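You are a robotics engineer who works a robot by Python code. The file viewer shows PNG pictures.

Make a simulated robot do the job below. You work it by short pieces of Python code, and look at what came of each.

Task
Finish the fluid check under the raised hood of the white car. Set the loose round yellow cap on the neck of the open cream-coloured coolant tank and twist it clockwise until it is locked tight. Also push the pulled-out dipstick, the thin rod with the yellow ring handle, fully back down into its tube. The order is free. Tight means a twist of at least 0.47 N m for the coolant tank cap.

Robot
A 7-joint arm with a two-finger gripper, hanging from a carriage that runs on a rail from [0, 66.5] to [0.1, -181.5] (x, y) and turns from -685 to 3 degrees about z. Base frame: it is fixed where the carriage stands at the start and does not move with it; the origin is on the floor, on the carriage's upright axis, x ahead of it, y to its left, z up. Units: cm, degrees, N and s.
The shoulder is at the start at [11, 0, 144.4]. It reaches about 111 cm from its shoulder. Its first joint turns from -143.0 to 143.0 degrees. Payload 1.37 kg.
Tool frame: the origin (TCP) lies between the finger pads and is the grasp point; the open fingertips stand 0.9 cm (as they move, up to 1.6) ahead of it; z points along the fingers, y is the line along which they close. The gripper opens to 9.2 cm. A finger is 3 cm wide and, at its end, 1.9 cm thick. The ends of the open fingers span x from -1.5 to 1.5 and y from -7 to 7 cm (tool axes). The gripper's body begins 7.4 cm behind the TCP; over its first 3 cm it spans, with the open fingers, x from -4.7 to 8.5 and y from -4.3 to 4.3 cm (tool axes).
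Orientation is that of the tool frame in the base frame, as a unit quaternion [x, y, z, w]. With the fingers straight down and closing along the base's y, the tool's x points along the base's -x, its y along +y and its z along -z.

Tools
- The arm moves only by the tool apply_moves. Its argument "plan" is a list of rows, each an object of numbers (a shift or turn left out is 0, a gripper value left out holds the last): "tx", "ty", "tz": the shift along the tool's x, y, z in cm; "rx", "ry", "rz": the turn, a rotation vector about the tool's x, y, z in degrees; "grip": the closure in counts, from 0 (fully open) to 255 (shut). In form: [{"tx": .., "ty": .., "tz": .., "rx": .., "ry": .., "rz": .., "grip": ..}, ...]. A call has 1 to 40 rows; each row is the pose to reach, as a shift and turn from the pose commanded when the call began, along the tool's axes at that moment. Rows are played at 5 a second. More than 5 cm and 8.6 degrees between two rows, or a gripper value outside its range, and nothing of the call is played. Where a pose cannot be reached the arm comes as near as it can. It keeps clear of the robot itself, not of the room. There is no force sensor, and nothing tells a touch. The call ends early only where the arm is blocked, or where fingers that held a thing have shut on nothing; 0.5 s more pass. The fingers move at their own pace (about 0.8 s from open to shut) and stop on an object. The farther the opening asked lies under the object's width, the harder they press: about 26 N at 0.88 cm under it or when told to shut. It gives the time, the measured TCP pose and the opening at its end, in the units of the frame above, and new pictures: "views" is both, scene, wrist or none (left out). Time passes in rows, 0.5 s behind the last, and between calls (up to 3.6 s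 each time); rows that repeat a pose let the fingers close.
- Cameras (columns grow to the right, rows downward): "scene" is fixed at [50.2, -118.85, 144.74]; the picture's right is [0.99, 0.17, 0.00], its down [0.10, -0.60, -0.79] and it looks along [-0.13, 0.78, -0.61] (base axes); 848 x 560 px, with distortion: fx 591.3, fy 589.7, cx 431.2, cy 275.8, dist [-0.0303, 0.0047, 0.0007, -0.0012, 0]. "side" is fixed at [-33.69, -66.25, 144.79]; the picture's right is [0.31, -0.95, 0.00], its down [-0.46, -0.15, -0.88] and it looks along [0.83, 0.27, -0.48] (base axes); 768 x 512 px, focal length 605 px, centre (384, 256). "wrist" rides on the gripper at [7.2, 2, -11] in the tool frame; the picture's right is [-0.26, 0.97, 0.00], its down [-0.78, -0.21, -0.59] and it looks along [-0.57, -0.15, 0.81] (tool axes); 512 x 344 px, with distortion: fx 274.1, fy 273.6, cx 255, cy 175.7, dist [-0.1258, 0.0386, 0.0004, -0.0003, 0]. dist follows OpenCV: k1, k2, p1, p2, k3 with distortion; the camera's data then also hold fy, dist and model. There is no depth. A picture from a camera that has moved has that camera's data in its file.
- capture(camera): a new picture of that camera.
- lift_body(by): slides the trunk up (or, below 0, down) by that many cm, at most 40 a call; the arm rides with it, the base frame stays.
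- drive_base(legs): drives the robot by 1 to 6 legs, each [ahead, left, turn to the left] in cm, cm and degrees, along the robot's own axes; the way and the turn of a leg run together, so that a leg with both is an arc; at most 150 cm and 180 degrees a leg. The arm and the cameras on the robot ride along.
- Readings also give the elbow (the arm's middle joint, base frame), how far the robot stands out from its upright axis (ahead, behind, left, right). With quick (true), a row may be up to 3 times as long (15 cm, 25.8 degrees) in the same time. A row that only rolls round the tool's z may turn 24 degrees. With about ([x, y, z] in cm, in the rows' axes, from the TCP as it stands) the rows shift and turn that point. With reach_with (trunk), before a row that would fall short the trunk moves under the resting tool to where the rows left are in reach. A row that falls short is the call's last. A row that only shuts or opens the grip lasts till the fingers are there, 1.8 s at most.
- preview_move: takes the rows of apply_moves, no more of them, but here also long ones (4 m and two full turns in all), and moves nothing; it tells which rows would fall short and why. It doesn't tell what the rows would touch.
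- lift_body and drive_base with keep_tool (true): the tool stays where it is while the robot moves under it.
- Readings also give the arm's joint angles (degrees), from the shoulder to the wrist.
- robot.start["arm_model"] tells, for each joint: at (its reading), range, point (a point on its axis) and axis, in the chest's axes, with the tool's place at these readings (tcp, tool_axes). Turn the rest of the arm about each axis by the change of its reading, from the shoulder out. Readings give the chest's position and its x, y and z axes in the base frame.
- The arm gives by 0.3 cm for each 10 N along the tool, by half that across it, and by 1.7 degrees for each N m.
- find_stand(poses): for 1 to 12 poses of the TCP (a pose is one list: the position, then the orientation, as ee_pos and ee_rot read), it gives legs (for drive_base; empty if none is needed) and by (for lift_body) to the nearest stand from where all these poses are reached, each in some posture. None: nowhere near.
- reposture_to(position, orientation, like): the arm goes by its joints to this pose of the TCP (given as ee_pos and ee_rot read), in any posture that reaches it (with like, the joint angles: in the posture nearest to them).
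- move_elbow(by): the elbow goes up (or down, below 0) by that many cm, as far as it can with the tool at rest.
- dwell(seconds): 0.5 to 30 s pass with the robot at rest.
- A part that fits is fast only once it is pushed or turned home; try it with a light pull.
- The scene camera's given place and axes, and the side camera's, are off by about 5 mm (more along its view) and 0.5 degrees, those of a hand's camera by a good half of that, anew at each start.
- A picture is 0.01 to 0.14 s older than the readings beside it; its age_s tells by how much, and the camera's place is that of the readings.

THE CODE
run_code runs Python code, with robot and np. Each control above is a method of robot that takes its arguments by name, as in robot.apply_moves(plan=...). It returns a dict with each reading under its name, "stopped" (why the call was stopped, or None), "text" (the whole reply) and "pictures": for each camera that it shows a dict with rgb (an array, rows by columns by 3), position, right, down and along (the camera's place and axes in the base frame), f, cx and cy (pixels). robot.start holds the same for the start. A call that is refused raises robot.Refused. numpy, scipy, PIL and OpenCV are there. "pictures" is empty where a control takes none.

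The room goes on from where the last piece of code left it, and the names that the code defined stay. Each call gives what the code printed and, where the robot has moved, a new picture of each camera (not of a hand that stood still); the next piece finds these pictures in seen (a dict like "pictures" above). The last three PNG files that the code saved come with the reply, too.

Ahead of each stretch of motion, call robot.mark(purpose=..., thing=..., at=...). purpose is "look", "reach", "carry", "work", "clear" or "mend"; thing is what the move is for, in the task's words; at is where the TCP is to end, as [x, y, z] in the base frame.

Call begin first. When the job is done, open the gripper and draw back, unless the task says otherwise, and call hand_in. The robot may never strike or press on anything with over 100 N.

Request:
begin()

```text
The code runs in /workdir/runs/start0.
time_s: 0.0
ee_pos: [18.31, -63.93, 116.26]
ee_rot: [0.0, 1.0, 0.0, 0.001]
grip_width: 9.18
joint angles: [36.5, 34.8, 29.9, 5.3, -14.2, -39.3, -102.3]
elbow: [23.01, -42.11, 138.22]
trunk travel left (down, up): [-27.6, 30.5]
robot x, y, heading: [0.12, 0.1, -0.3]
stands out: [35.0, 14.0, 10.8, 71.0]
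chest position: [-0.07, -0.12, 136.0]
chest axes: [[1.0, 0.0, 0.0], [0.0, 1.0, 0.0], [0.0, 0.0, 1.0]]
at 0 s; pictures: scene, wrist, side
```

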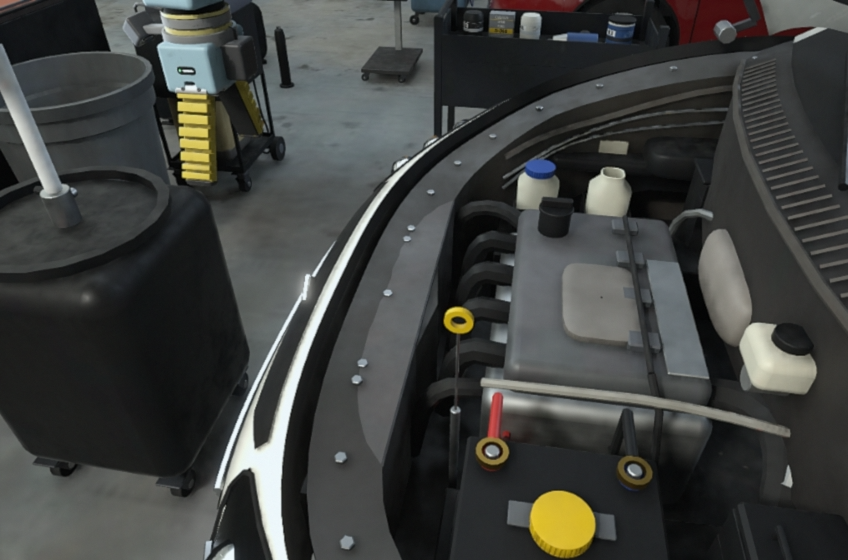

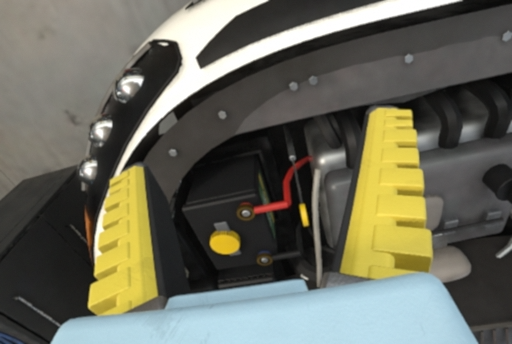

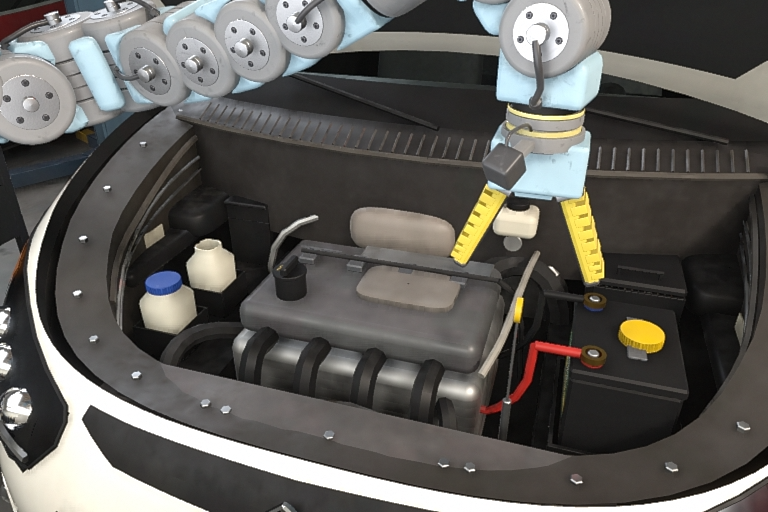

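```python
import numpy as np, cv2, json
from PIL import Image
S=robot.start
for k,v in S.items():
    if k!='pictures': print(k, v)
for c,p in S['pictures'].items():
    print(c,{k:(v if k!='rgb' else v.shape) for k,v in p.items()})
def crop(p,box,s,name):
    im=Image.fromarray(p['rgb']).crop(box); im=im.resize((im.width*s,im.height*s),Image.BICUBIC); im.save(name)
P0=S['pictures']
crop(P0['scene'],(420,280,680,560),4,'a.png')
crop(P0['scene'],(500,140,660,250),7,'b.png')
crop(P0['side'],(470,270,700,450),5,'c.png')
```

```text
stopped None
text time_s: 0.0
ee_pos: [18.31, -63.93, 116.26]
ee_rot: [0.0, 1.0, 0.0, 0.001]
grip_width: 9.18
joint angles: [36.5, 34.8, 29.9, 5.3, -14.2, -39.3, -102.3]
elbow: [23.01, -42.11, 138.22]
trunk travel left (down, up): [-27.6, 30.5]
robot x, y, heading: [0.12, 0.1, -0.3]
stands out: [35.0, 14.0, 10.8, 71.0]
chest position: [-0.07, -0.12, 136.0]
chest axes: [[1.0, 0.0, 0.0], [0.0, 1.0, 0.0], [0.0, 0.0, 1.0]]
time_s 0.0
ee_pos [18.31, -63.93, 116.26]
ee_rot [0.0, 1.0, 0.0, 0.001]
grip_width 9.18
joint angles [36.5, 34.8, 29.9, 5.3, -14.2, -39.3, -102.3]
elbow [23.01, -42.11, 138.22]
trunk travel left (down, up) [-27.6, 30.5]
robot x, y, heading [0.12, 0.1, -0.3]
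stands out [35.0, 14.0, 10.8, 71.0]
chest position [-0.07, -0.12, 136.0]
chest axes [[1.0, 0.0, 0.0], [0.0, 1.0, 0.0], [0.0, 0.0, 1.0]]
arm_model {'at': [36.45, 34.82, 29.93, 5.35, -14.18, -39.34, -102.27], 'range': [[-141.0, 141.0], [-24.0, 37.0], [-36.0, 36.0], [-17.0, 37.0], [-164.0, 164.0], [-39.0, 39.0], [-172.0, 172.0]], 'point': [[11.0, 0.0, 8.5], [19.27, -6.11, -7.97], [27.17, -16.17, -4.79], [23.12, -42.05, 2.24], [21.84, -47.93, 5.44], [18.36, -63.94, 1.69], [18.35, -63.94, -4.31]], 'axis': [[0.0, 0.0, -1.0], [-1.7824, -2.4131, 0.0], [0.4014, -0.2965, -1.9368], [-3.8879, 0.374, -0.863], [-0.1873, -0.8627, 0.4698], [-2.9315, 0.6373, 0.0016], [-0.0005, 0.0002, -1.0]], 'slides': [False, False, False, False, False, False, False], 'tcp': [18.35, -63.94, -19.61], 'tool_axes': [[-1.0, 0.0, 0.0005], [0.0, 1.0, 0.0002], [-0.0005, 0.0002, -1.0]]}
scene {'position': array([  50.2 , -118.85,  144.74]), 'right': array([0.9859, 0.1673, 0.    ]), 'down': array([ 0.1025, -0.6041, -0.7902]), 'along': array([-0.1322,  0.7791, -0.6128]), 'f': 591.3, 'cx': 431.2, 'cy': 275.8, 'fy': 589.7, 'dist': array([-0.0303,  0.0047,  0.0007, -0.0012,  0.    ]), 'model': 'radial', 'age_s': 0.087, 'rgb': (560, 848, 3)}
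wrist {'position': array([ 11.11, -61.97, 127.33]), 'right': array([ 2.638e-01,  9.646e-01, -3.000e-04]), 'down': array([ 0.7795, -0.213 ,  0.5892]), 'along': array([ 0.5683, -0.1556, -0.808 ]), 'f': 274.1, 'cx': 255.0, 'cy': 175.7, 'fy': 273.6, 'dist': array([-0.1258,  0.0386,  0.0004, -0.0003,  0.    ]), 'model': 'radial', 'age_s': 0.08, 'rgb': (344, 512, 3)}
side {'position': array([-33.69, -66.25, 144.79]), 'right': array([ 0.3081, -0.9513,  0.    ]), 'down': array([-0.4595, -0.1488, -0.8756]), 'along': array([ 0.833 ,  0.2698, -0.483 ]), 'f': 605.3, 'cx': 384.0, 'cy': 256.0, 'age_s': 0.089, 'rgb': (512, 768, 3)}
at 0 s; pictures: a.png, b.png, c.png
```

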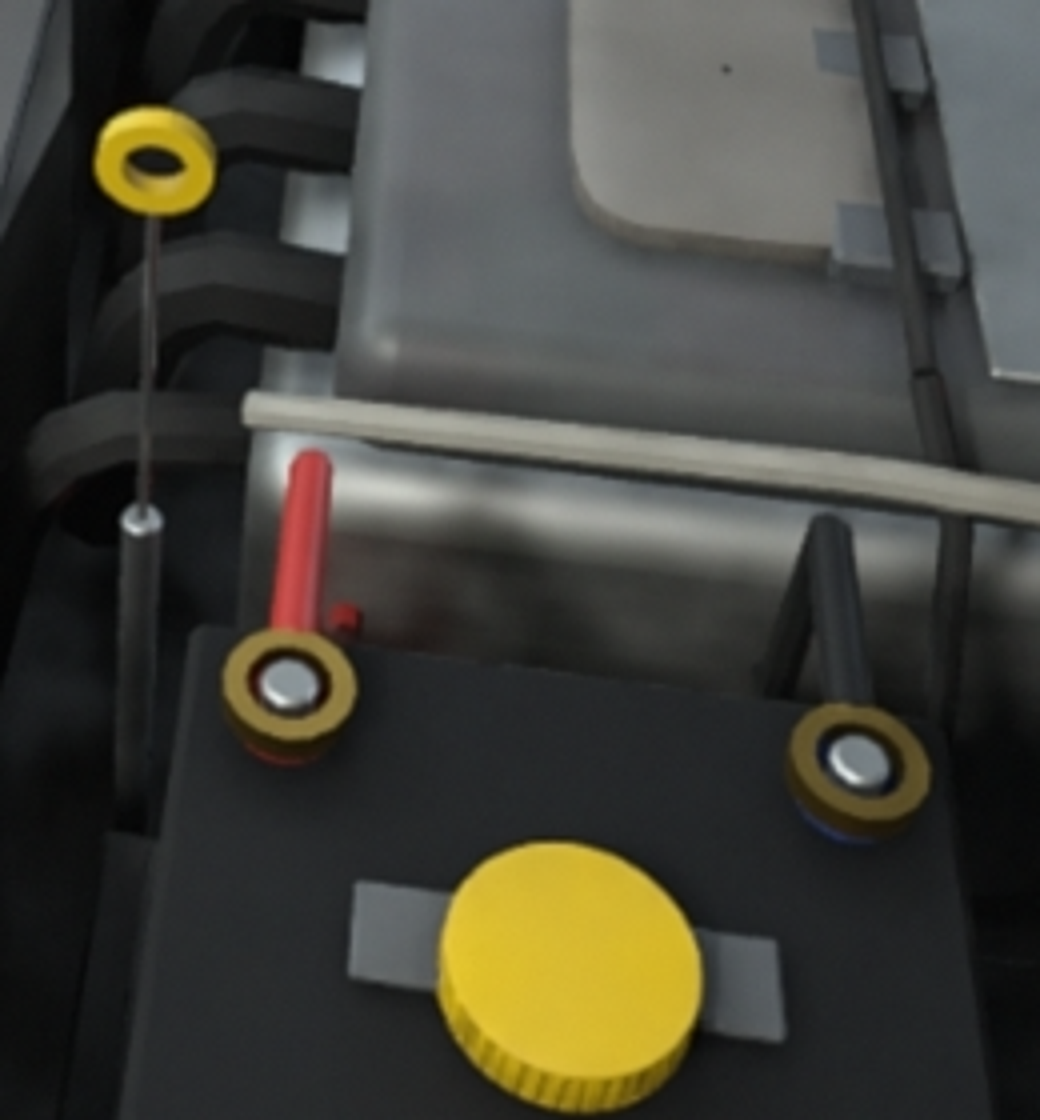

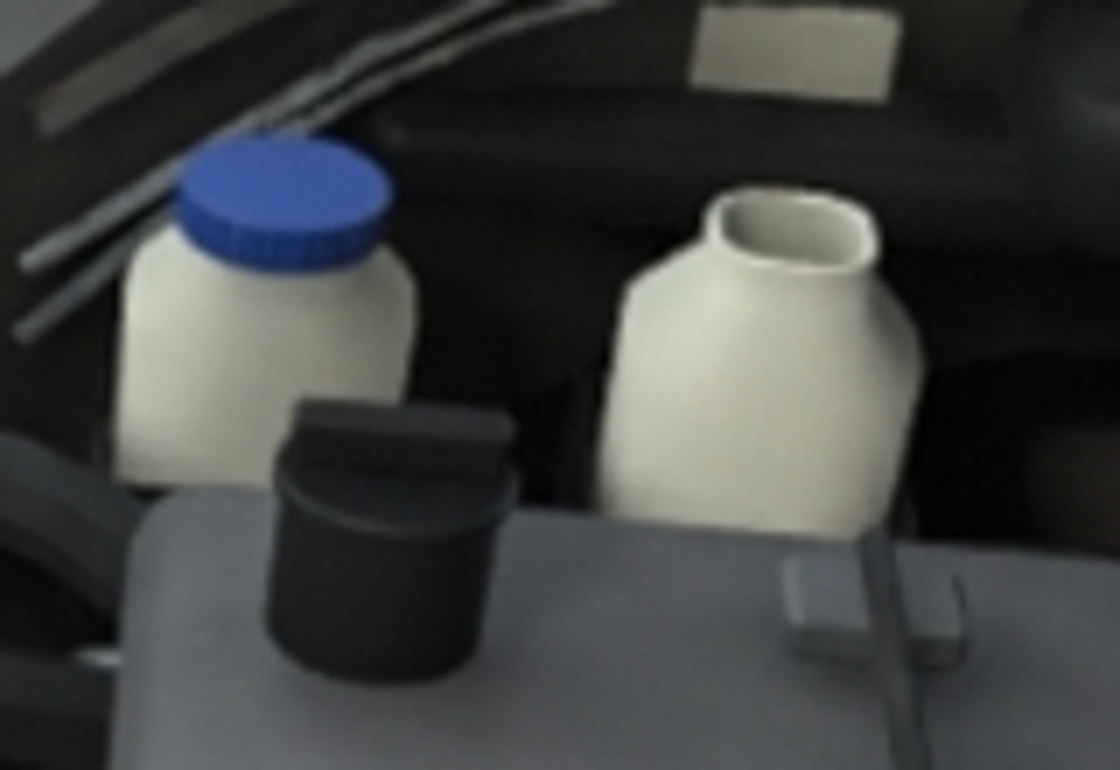

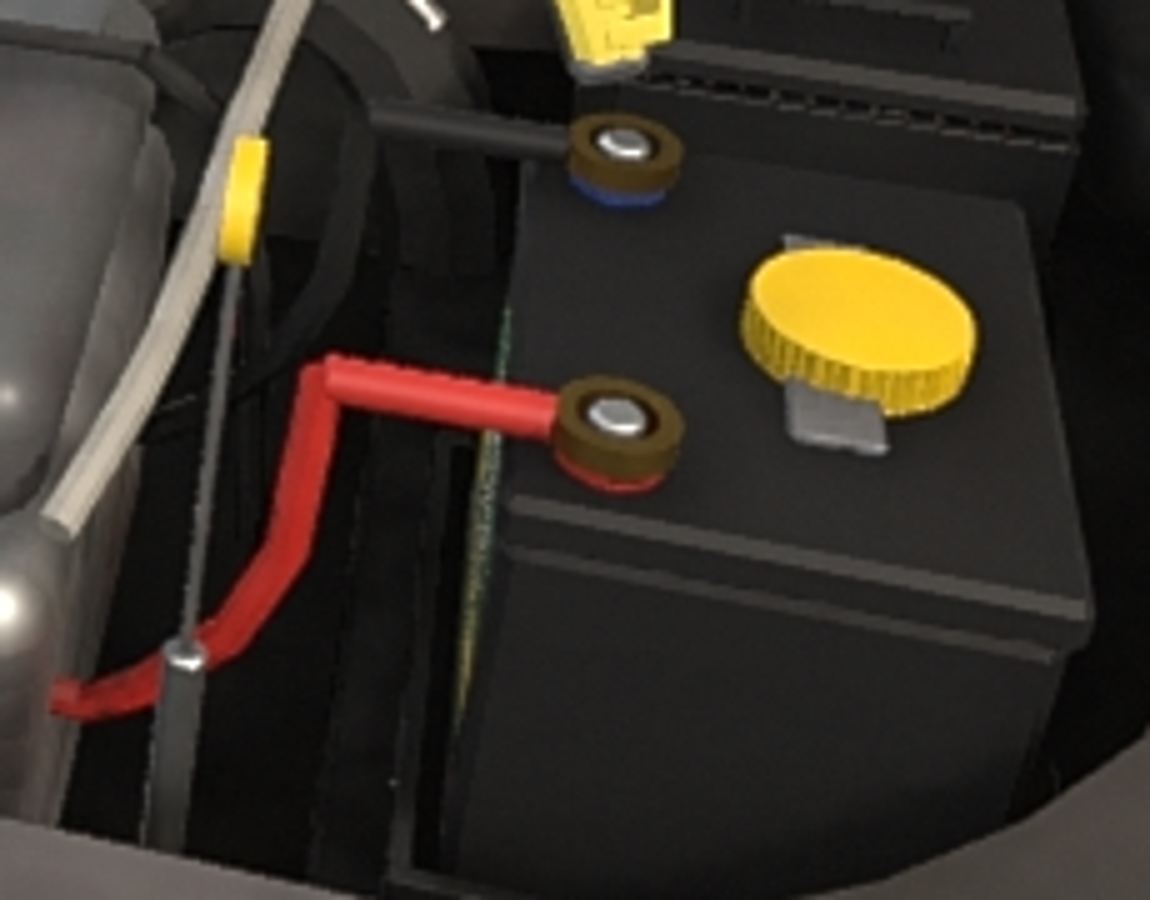

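```python
crop(P0['side'],(130,220,330,340),6,'a.png')
crop(P0['wrist'],(190,130,350,280),7,'b.png')
crop(P0['side'],(0,0,768,300),2,'c.png')
def ray(p,uv):
    K=np.array([[p['f'],0,p['cx']],[0,p.get('fy',p['f']),p['cy']],[0,0,1]])
    d=np.array(p.get('dist',np.zeros(5)),float)
    x=cv2.undistortPointsIter(np.array([[uv]],float),K,d,None,None,(3,100,1e-9))[0,0]
    r=x[0]*np.array(p['right'])+x[1]*np.array(p['down'])+np.array(p['along'])
    return np.array(p['position'],float), r/np.linalg.norm(r)
def proj(p,X):
    X=np.atleast_2d(np.array(X,float))-p['position']
    R=np.array([p['right'],p['down'],p['along']])
    K=np.array([[p['f'],0,p['cx']],[0,p.get('fy',p['f']),p['cy']],[0,0,1]])
    return cv2.projectPoints(X@R.T,np.zeros(3),np.zeros(3),K,np.array(p.get('dist',np.zeros(5)),float))[0][:,0]
def tri(obs):
    A=np.zeros((3,3));b=np.zeros(3);rs=[]
    for p,uv in obs:
        o,r=ray(p,uv);M=np.eye(3)-np.outer(r,r);A+=M;b+=M@o;rs.append((o,M))
    X=np.linalg.solve(A,b)
    return X.round(2),[round(float(np.linalg.norm(M@(X-o))),2) for o,M in rs]
def un(x0,y0,s,u,v): return (x0+u/s-.5,y0+v/s-.5)
sc,sd,wr=P0['scene'],P0['side'],P0['wrist']
print('cap',tri([(sc,un(420,280,4,571,961)),(sd,un(470,270,5,862,309))]))
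print('ring',tri([(sc,un(420,280,4,156,161)),(sd,un(470,270,5,243,201))]))
print('tube',tri([(sc,un(420,280,4,141,519)),(sd,un(470,270,5,185,655))]))
print('term+',tri([(sc,un(420,280,4,290,683)),(sd,un(470,270,5,617,412))]))
print('term-',tri([(sc,un(420,280,4,858,760)),(sd,un(470,270,5,623,141))]))
print('neck',tri([(sc,un(500,140,7,792,230)),(sd,(207,244))]))
```

```text
cap (array([ 58.76, -82.2 ,  84.21]), [0.31, 0.31])
ring (array([ 44.28, -62.24,  93.77]), [0.24, 0.24])
tube (array([ 44.24, -62.25,  75.96]), [0.2, 0.2])
term+ (array([ 50.33, -74.44,  84.25]), [0.3, 0.3])
term- (array([ 67.2 , -74.33,  84.16]), [0.32, 0.32])
neck (array([71.51, 10.78, 79.46]), [0.19, 0.19])
at 0 s; pictures: a.png, b.png, c.png
```

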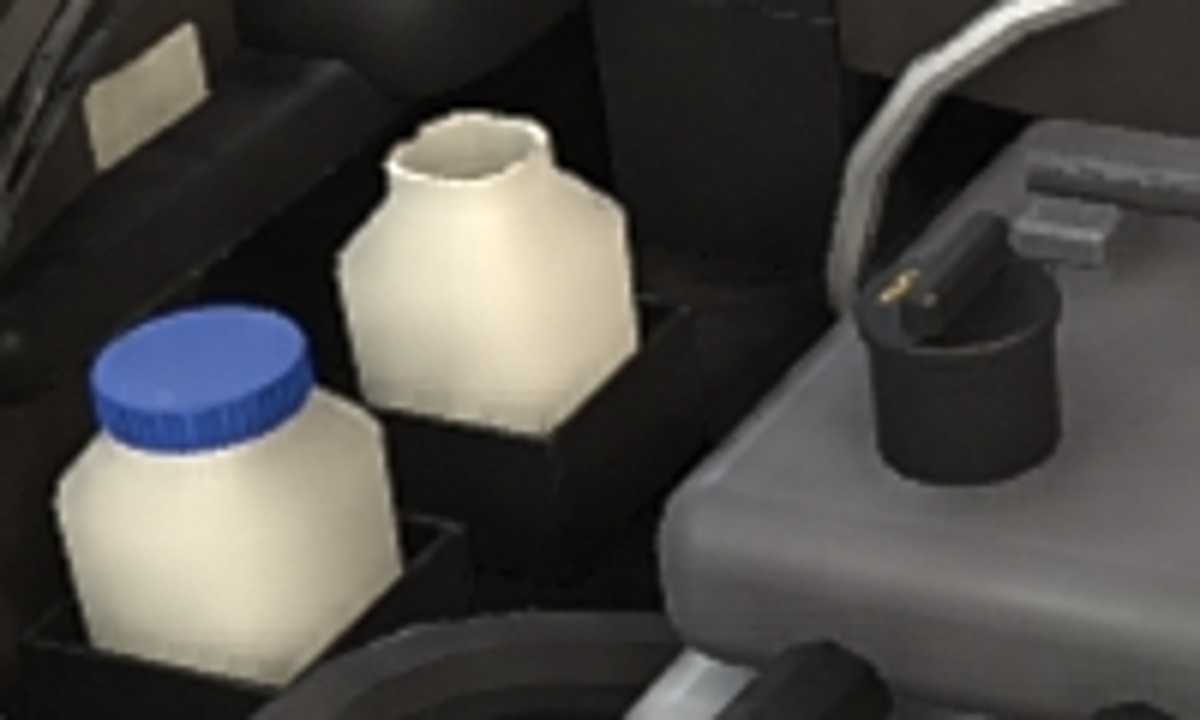

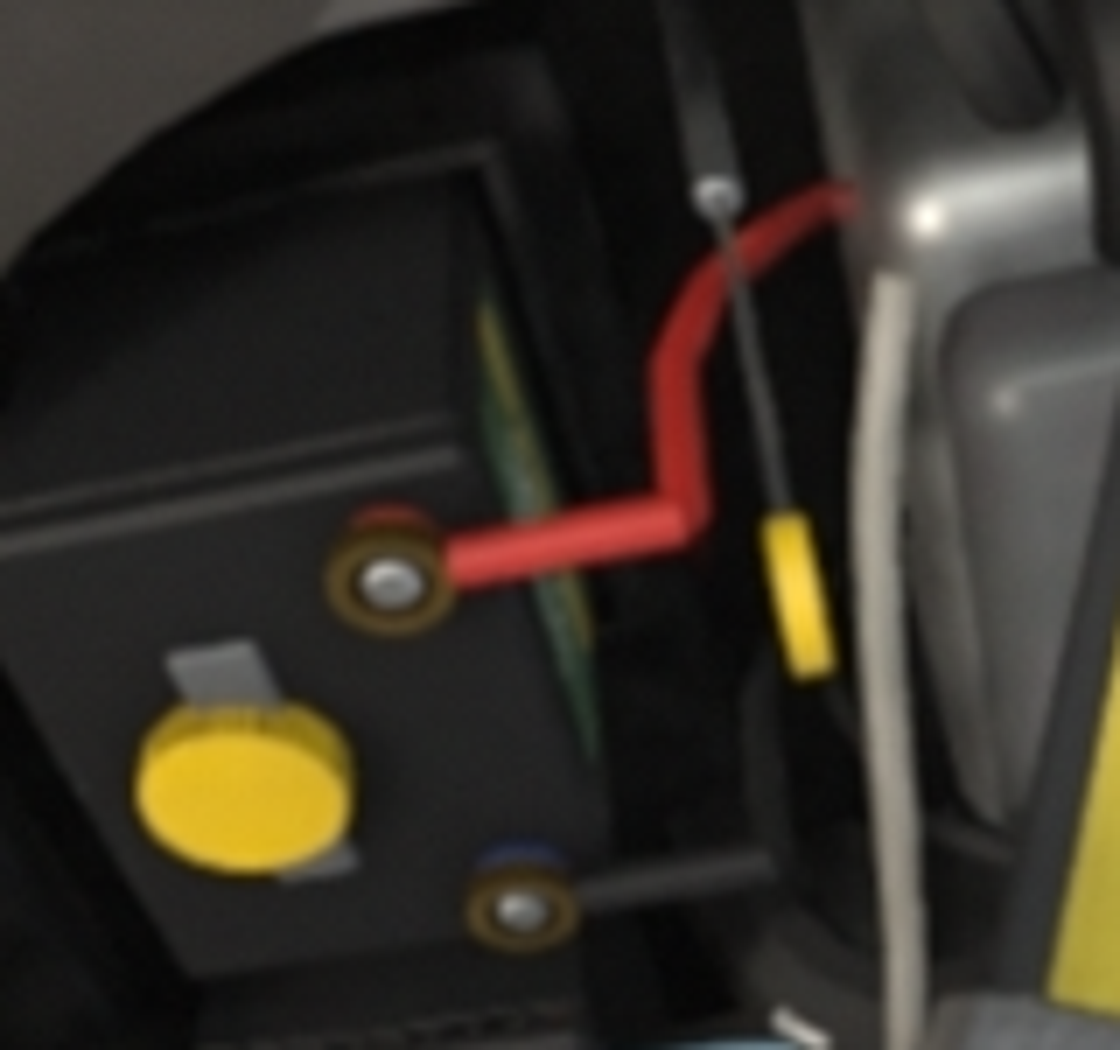

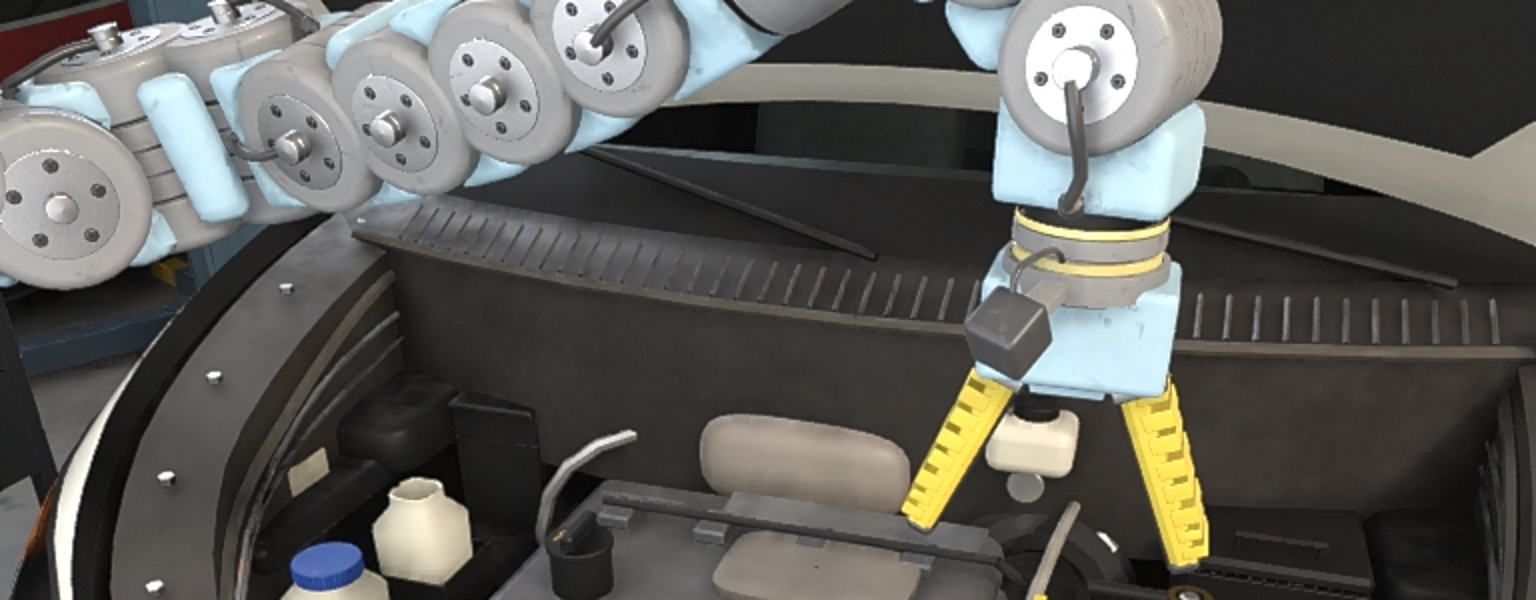

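```python
def cropg(p,box,s,name,g=0.6):
    a=(255*(p['rgb']/255.)**g).astype(np.uint8)
    im=Image.fromarray(a).crop(box); im=im.resize((int(im.width*s),int(im.height*s)),Image.BICUBIC); im.save(name)
cropg(sc,(0,0,848,560),2,'a.png');cropg(sd,(0,0,768,512),2,'b.png');cropg(wr,(0,0,512,344),3,'c.png')
```

```text
at 0 s; pictures: a.png, b.png, c.png
```

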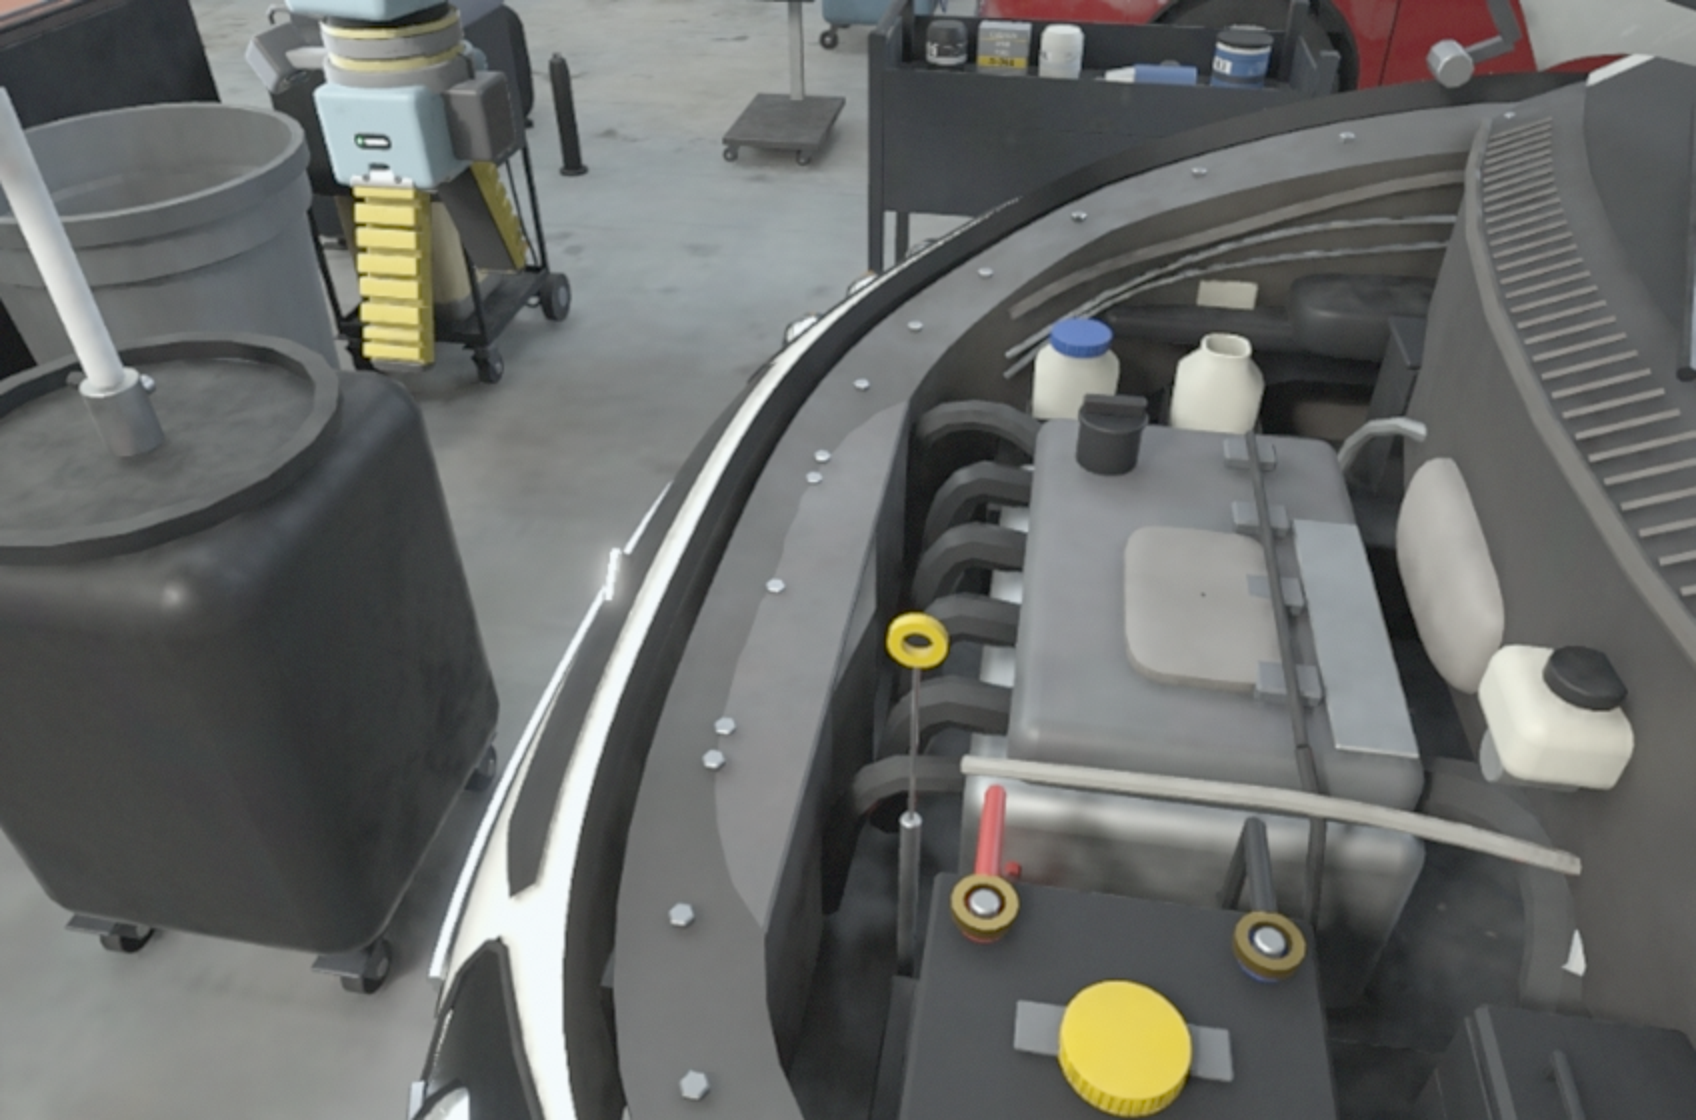

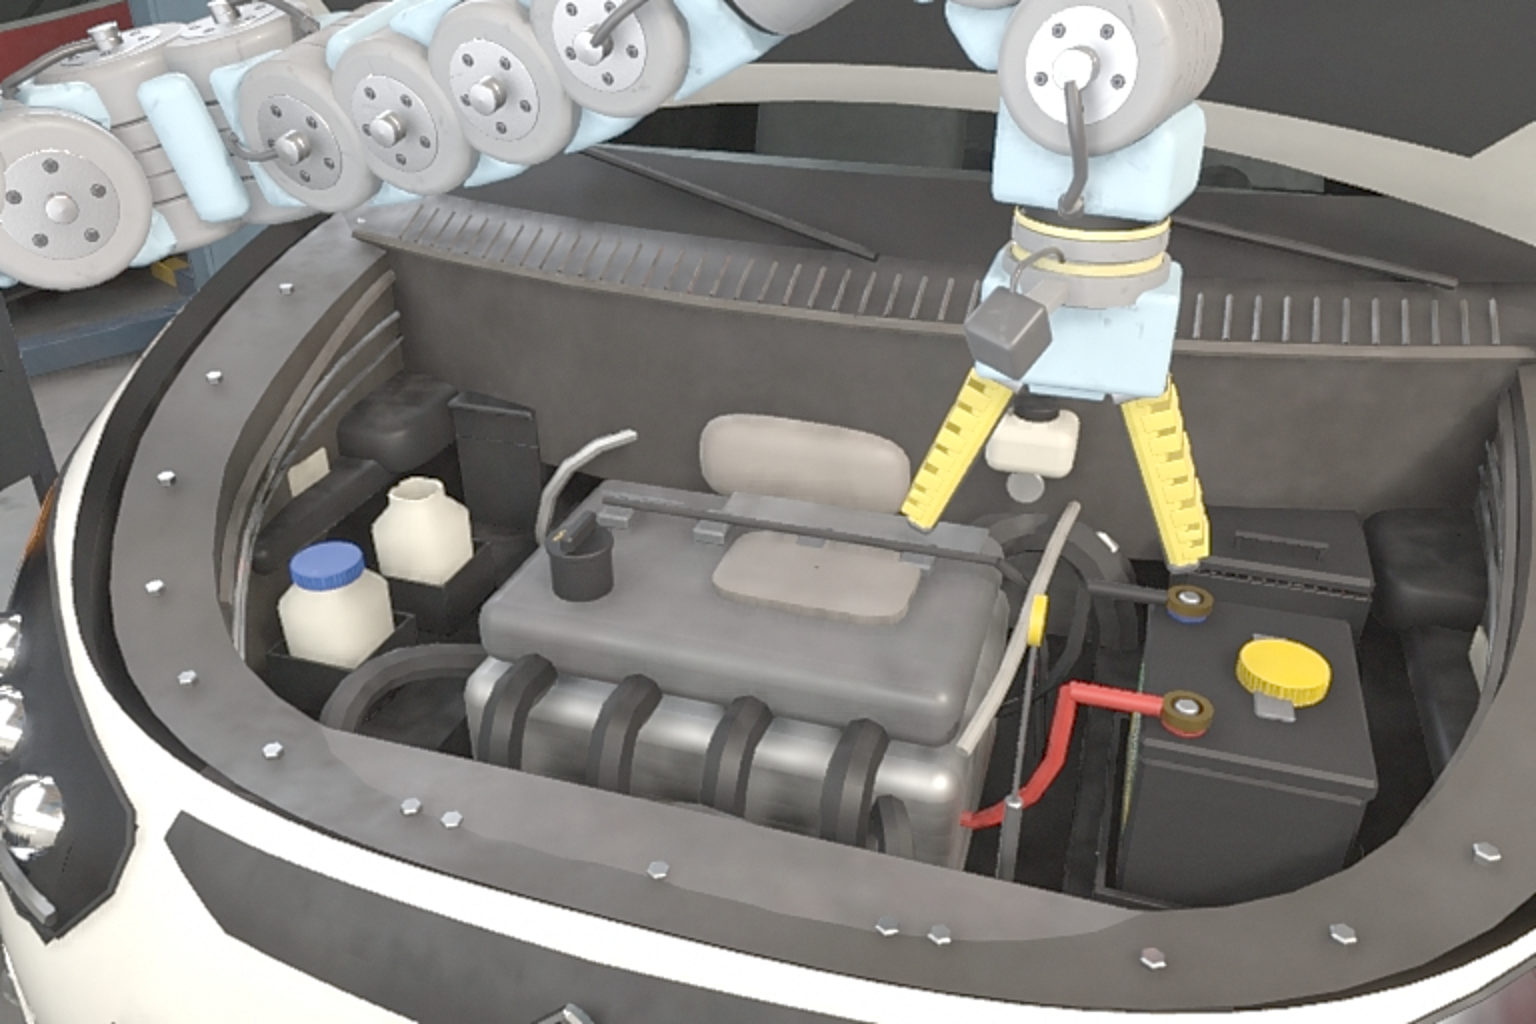

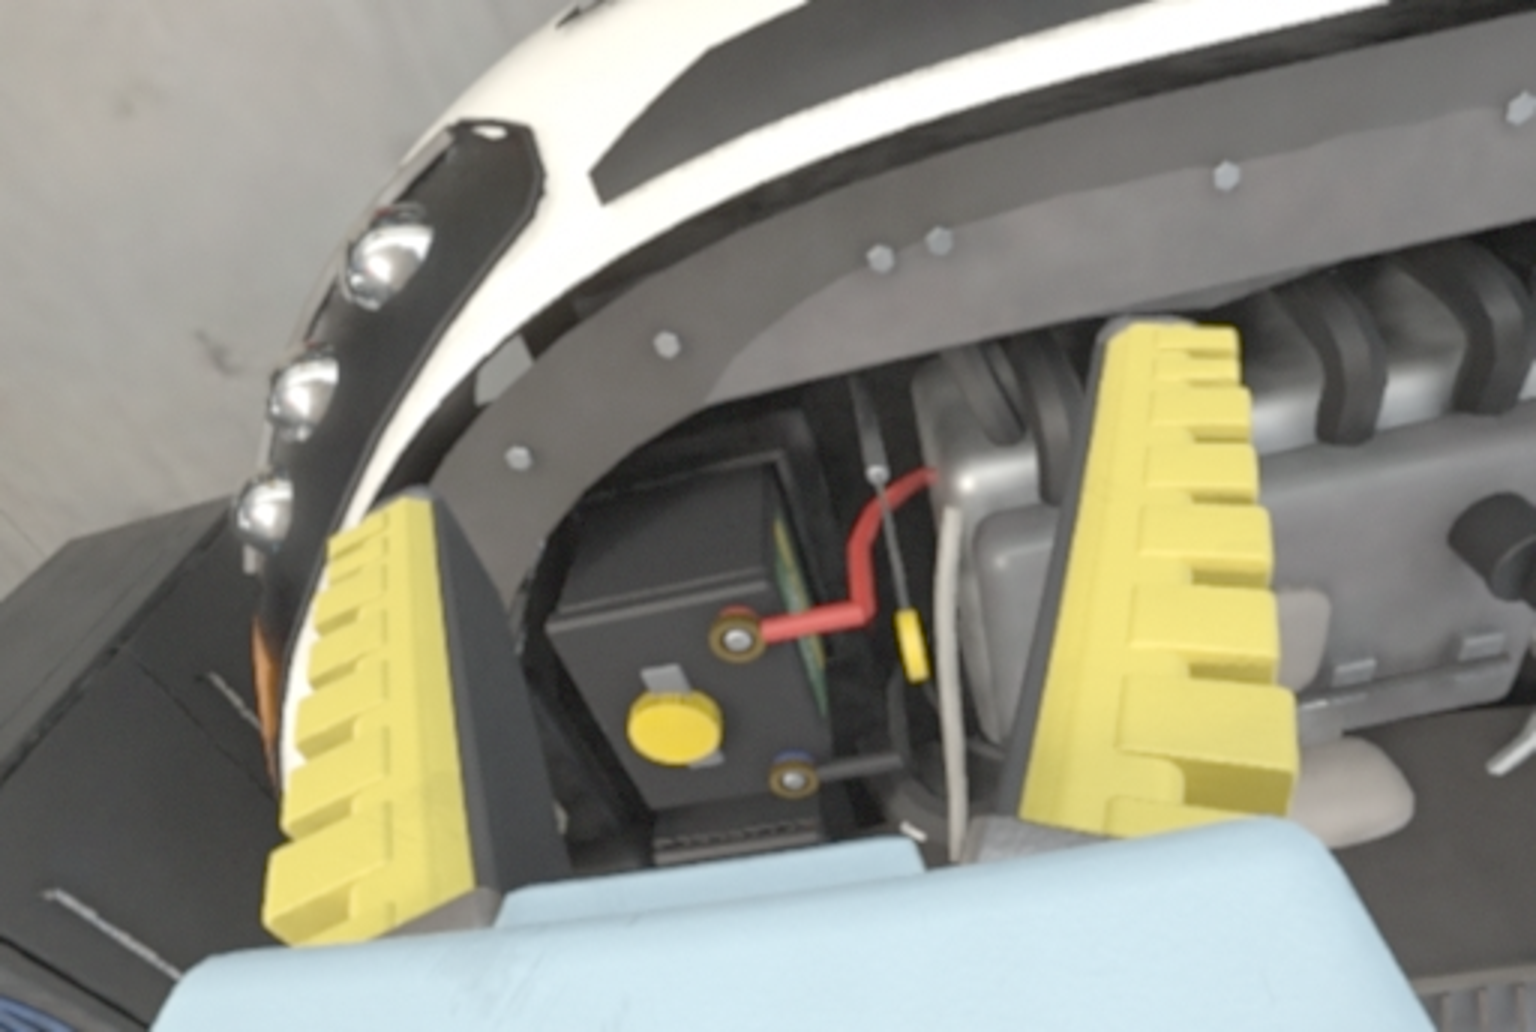

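```python
from scipy.spatial.transform import Rotation as Rot
from scipy.optimize import least_squares
def blob(p,uv,r=7):
    g=p['rgb'].astype(float).mean(2);u,v=int(round(uv[0])),int(round(uv[1]))
    w=g[max(v-r,0):v+r+1,max(u-r,0):u+r+1];bg=np.median(np.r_[w[0],w[-1],w[:,0],w[:,-1]])
    top=np.percentile(w[w>bg+20],50) if (w>bg+20).any() else bg+20
    m=np.clip((w-bg-8)/(top-bg-8),0,1);yy,xx=np.mgrid[:w.shape[0],:w.shape[1]]
    return (max(u-r,0)+(m*xx).sum()/m.sum(),max(v-r,0)+(m*yy).sum()/m.sum())
B={'b0':((694,1085),(1343,934),(518,458)),'b1':((681,915),(1153,958),(667,344)),'b2':((713,759),(938,935),(880,258)),'b3':((724,726),(887,926),(939,240)),
'b4':((775,586),(657,870),(1226,176)),'b5':((814,478),(451,819),None),'b6':((822,457),(411,806),None),'b7':((862,384),(273,750),None),'b8':((915,326),(187,678),None),
'b9':((985,272),(154,587),None),'b10':((1079,217),(167,479),None),'b11':((1199,172),(214,377),None),'b12':((1346,137),(287,289),None)}
OBS={}
for k,(a,b,c) in B.items():
    o=[('scene',sc,blob(sc,un(0,0,2,*a),9 if k in('b0','b1') else 6 if k in ('b2','b3','b4') else 5)),('side',sd,blob(sd,un(0,0,2,*b),8))]
    if c:o.append(('wrist',wr,blob(wr,un(0,0,3,*c),7)))
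    OBS[k]=o
OBS['cap']=[('scene',sc,un(420,280,4,571,961)),('side',sd,un(470,270,5,862,309)),('wrist',wr,un(190,130,7,244,799))]
OBS['ring']=[('scene',sc,un(420,280,4,156,161)),('side',sd,un(470,270,5,243,201)),('wrist',wr,un(190,130,7,798,595))]
OBS['tube']=[('scene',sc,un(420,280,4,141,519)),('side',sd,un(470,270,5,185,655)),('wrist',wr,un(190,130,7,717,195))]
OBS['tp']=[('scene',sc,un(420,280,4,290,683)),('side',sd,un(470,270,5,617,412)),('wrist',wr,un(190,130,7,392,585))]
OBS['tm']=[('scene',sc,un(420,280,4,858,760)),('side',sd,un(470,270,5,623,141)),('wrist',wr,un(190,130,7,523,912))]
OBS['neck']=[('scene',sc,un(500,140,7,792,230)),('side',sd,un(130,220,6,467,147))]
OBS['blue']=[('scene',sc,un(500,140,7,285,183)),('side',sd,un(130,220,6,200,359))]
OBS['dot']=[('scene',sc,un(420,280,4,726,69)),('side',sd,un(0,0,2,816,567))]
def corr(p,x):
    q=dict(p);R=np.array([p['right'],p['down'],p['along']]).T
    q['position']=np.array(p['position'])+R@x[:3]
    R2=R@Rot.from_rotvec(np.radians(x[3:6])).as_matrix()
    q['right'],q['down'],q['along']=R2.T
    return q
CN=['scene','side','wrist'];CAL={c:np.zeros(6) for c in CN}
def BA(OBS,verbose=True):
    ks=list(OBS);X0=np.array([tri([(p,uv) for c,p,uv in OBS[k]])[0] for k in ks])
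    sig=np.array([.3,.3,.5,.3,.3,.3]*2+[.17,.17,.3,.17,.17,.17])
    def f(x):
        r=[x[:18]/sig]
        for i,k in enumerate(ks):
            for c,p,uv in OBS[k]:
                j=CN.index(c);r.append((proj(corr(p,x[6*j:6*j+6]),x[18+3*i:21+3*i])[0]-uv)/.45)
        return np.concatenate(r)
    s=least_squares(f,np.r_[np.zeros(18),X0.ravel()]);sd_=np.sqrt(np.diag(np.linalg.inv(s.jac.T@s.jac)))
    for j,c in enumerate(CN): CAL[c]=s.x[6*j:6*j+6]; print(c,CAL[c].round(2))
    print('rms',np.sqrt(np.mean(s.fun[18:]**2))*.45)
    out={};n=18
    for i,k in enumerate(ks):
        out[k]=s.x[18+3*i:21+3*i];m=2*len(OBS[k])
        if verbose: print(k,out[k].round(2),sd_[18+3*i:21+3*i].round(2),'res',np.abs(s.fun[n:n+m]*.45).max().round(1))
        n+=m
    return out
PT=BA(OBS)
```

```text
scene [ 0.06 -0.18 -0.28  0.08  0.03  0.12]
side [0.12 0.02 0.15 0.08 0.29 0.33]
wrist [ 0.01 -0.07  0.04  0.02  0.05 -0.1 ]
rms 0.20343398002843485
b0 [ 34.71 -86.11  79.  ] [0.25 0.23 0.35] res 0.3
b1 [ 30.19 -73.87  77.33] [0.24 0.21 0.37] res 0.1
b2 [ 28.5  -59.33  76.72] [0.25 0.21 0.4 ] res 0.2
b3 [ 28.3  -55.49  76.2 ] [0.25 0.22 0.41] res 0.9
b4 [ 28.41 -37.68  76.51] [0.27 0.29 0.45] res 0.2
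b5 [ 28.47 -19.93  76.64] [0.3  0.4  0.49] res 0.2
b6 [ 28.63 -16.18  77.03] [0.31 0.43 0.5 ] res 0.6
b7 [30.33 -1.76 77.71] [0.34 0.54 0.54] res 0.1
b8 [34.89 10.4  79.43] [0.37 0.64 0.56] res 0.0
b9 [42.4  19.61 82.85] [0.42 0.72 0.56] res 0.0
b10 [53.29 26.13 88.41] [0.48 0.77 0.54] res 0.2
b11 [67.4  30.47 93.45] [0.55 0.81 0.53] res 0.1
b12 [84.47 32.73 98.09] [0.66 0.84 0.52] res 0.2
cap [ 58.68 -82.51  84.45] [0.33 0.23 0.35] res 0.2
ring [ 44.3  -62.57  94.11] [0.27 0.2  0.3 ] res 0.2
tube [ 44.21 -62.55  76.35] [0.3  0.22 0.4 ] res 0.2
tp [ 50.27 -74.73  84.52] [0.3  0.21 0.34] res 0.3
tm [ 67.08 -74.75  84.52] [0.39 0.23 0.37] res 0.2
neck [71.49  9.52 80.31] [0.55 0.66 0.56] res 0.1
blue [54.71  9.52 80.53] [0.46 0.64 0.55] res 0.1
dot [ 65.61 -39.74  82.17] [0.42 0.32 0.43] res 0.1
at 0 s; pictures: none, as the robot has not moved
```

```python
def C(c,p): return corr(p,CAL[c])
def hit(p,uv,ax,val):
    o,r=ray(p,uv);return (o+r*(val-o[ax])/r[ax]).round(2)
scc,sdc,wrc=C('scene',sc),C('side',sd),C('wrist',wr)
print('batt corner',tri([(scc,un(420,280,4,192,628)),(sdc,un(470,270,5,510,495)),(wrc,un(190,130,7,462,465))]))
print('strip corner',tri([(scc,un(420,280,4,357,882)),(sdc,un(470,270,5,790,435)),(wrc,un(190,130,7,250,643))]))
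print('strip corner2',tri([(scc,un(420,280,4,350,972)),(sdc,un(470,270,5,887,448)),(wrc,un(190,130,7,167,657))]))
print('red bend',tri([(scc,un(420,280,4,312,465)),(sdc,un(470,270,5,325,375)),(wrc,un(190,130,7,690,522))]))
print('pipe end',tri([(scc,un(420,280,4,246,408)),(sdc,un(470,270,5,58,528)),(wrc,un(190,130,7,893,275))]))
for uv in [(1540,66),(1515,0),(1452,62)]:
    print('hood edge',[hit(scc,un(0,0,2,*uv),1,y) for y in (30,38)])
from scipy.ndimage import map_coordinates
def yel(p):
    a=p['rgb'].astype(float);return (a[...,0]+a[...,1])/2-a[...,2]
def circ(c,r,n=90,ax=2):
    t=np.linspace(0,2*np.pi,n,endpoint=False)
    if ax==2: return np.array(c)+r*np.c_[np.cos(t),np.sin(t),0*t]
    return np.array(c)+r*np.c_[np.cos(t),0*t,np.sin(t)]
def overlay(p,curves,box,s,g=1.0):
    a=(255*(p['rgb']/255.)**g).astype(np.uint8)
    im=Image.fromarray(a).crop(box); im=np.array(im.resize((int(im.width*s),int(im.height*s)),Image.BICUBIC))
    for X in curves:
        for u,v in proj(p,X):
            cv2.circle(im,(int(round((u+.5-box[0])*s)),int(round((v+.5-box[1])*s))),1,(255,0,0),-1)
    return im
def around(p,X,h):
    u,v=proj(p,X)[0];return (int(u-h),int(v-h),int(u-h)+2*h,int(v-h)+2*h)
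cap=PT['cap'];cv=[circ(cap,3.5),circ(cap-[0,0,1.6],3.5)]
Image.fromarray(np.hstack([overlay(scc,cv,around(scc,cap,48),6),overlay(sdc,cv,around(sdc,cap,32),9),overlay(wrc,cv,around(wrc,cap,24),12)])).save('a.png')
rg=PT['ring'];cv=[circ(rg+[0,d,0],1.95,50,1) for d in(-.45,.45)]
Image.fromarray(np.hstack([overlay(q,cv,around(q,rg,24),12) for q in (scc,sdc,wrc)])).save('b.png')
nk=PT['neck'];bl=PT['blue'];cv=[circ(nk,2.85,40),circ(nk-[0,0,1.6],2.85,40),circ(bl,3.5,40),circ(bl-[0,0,1.6],3.5,40)]
Image.fromarray(np.hstack([overlay(q,cv,around(q,(nk+bl)/2,60),7) for q in (scc,sdc)])).save('c.png')
R0=Rot.from_quat([0,1,0,0])
def ori(yaw): return Rot.from_euler('z',yaw,degrees=True)*R0
def pose(p,yaw): return list(map(float,p))+list(map(float,ori(yaw).as_quat()))
r=robot.find_stand(poses=[pose([44.3,-62.6,100],0),pose([44.3,-62.6,78],0),pose([58.7,-82.5,92],0),pose([58.7,-82.5,83.5],0),pose([71.5,9.5,90],170),pose([71.5,9.5,79.5],170),pose([71.5,9.5,79.5],-150)]);print(r['text'])
r=robot.find_stand(poses=[pose([44.3,-62.6,100],0),pose([44.3,-62.6,78],0)]);print(r['text'])
r=robot.find_stand(poses=[pose([71.5,9.5,90],170),pose([71.5,9.5,79.5],170)]);print(r['text'])
```

```text
batt corner (array([ 47.16, -71.8 ,  82.93]), [0.23, 0.04, 0.21])
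strip corner (array([ 52.75, -80.28,  83.15]), [0.03, 0.04, 0.04])
strip corner2 (array([ 52.71, -83.15,  83.24]), [0.05, 0.04, 0.08])
red bend (array([ 50.31, -65.54,  84.03]), [0.09, 0.1, 0.18])
pipe end (array([ 47.57, -57.73,  77.77]), [0.03, 0.02, 0.05])
hood edge [array([103.07,  30.  , 108.08]), array([105.91,  38.  , 106.09])]
hood edge [array([ 98.26,  30.  , 114.88]), array([100.84,  38.  , 113.26])]
hood edge [array([ 93.47,  30.  , 107.97]), array([ 95.79,  38.  , 105.98])]
legs: None
by: None
legs: [[0.0, -7.46, 0.0]]
by: -20.0
legs: [[0.0, -7.46, 0.0]]
by: -10.0
at 0 s; pictures: scene, wrist, side, a.png, b.png, c.png
```

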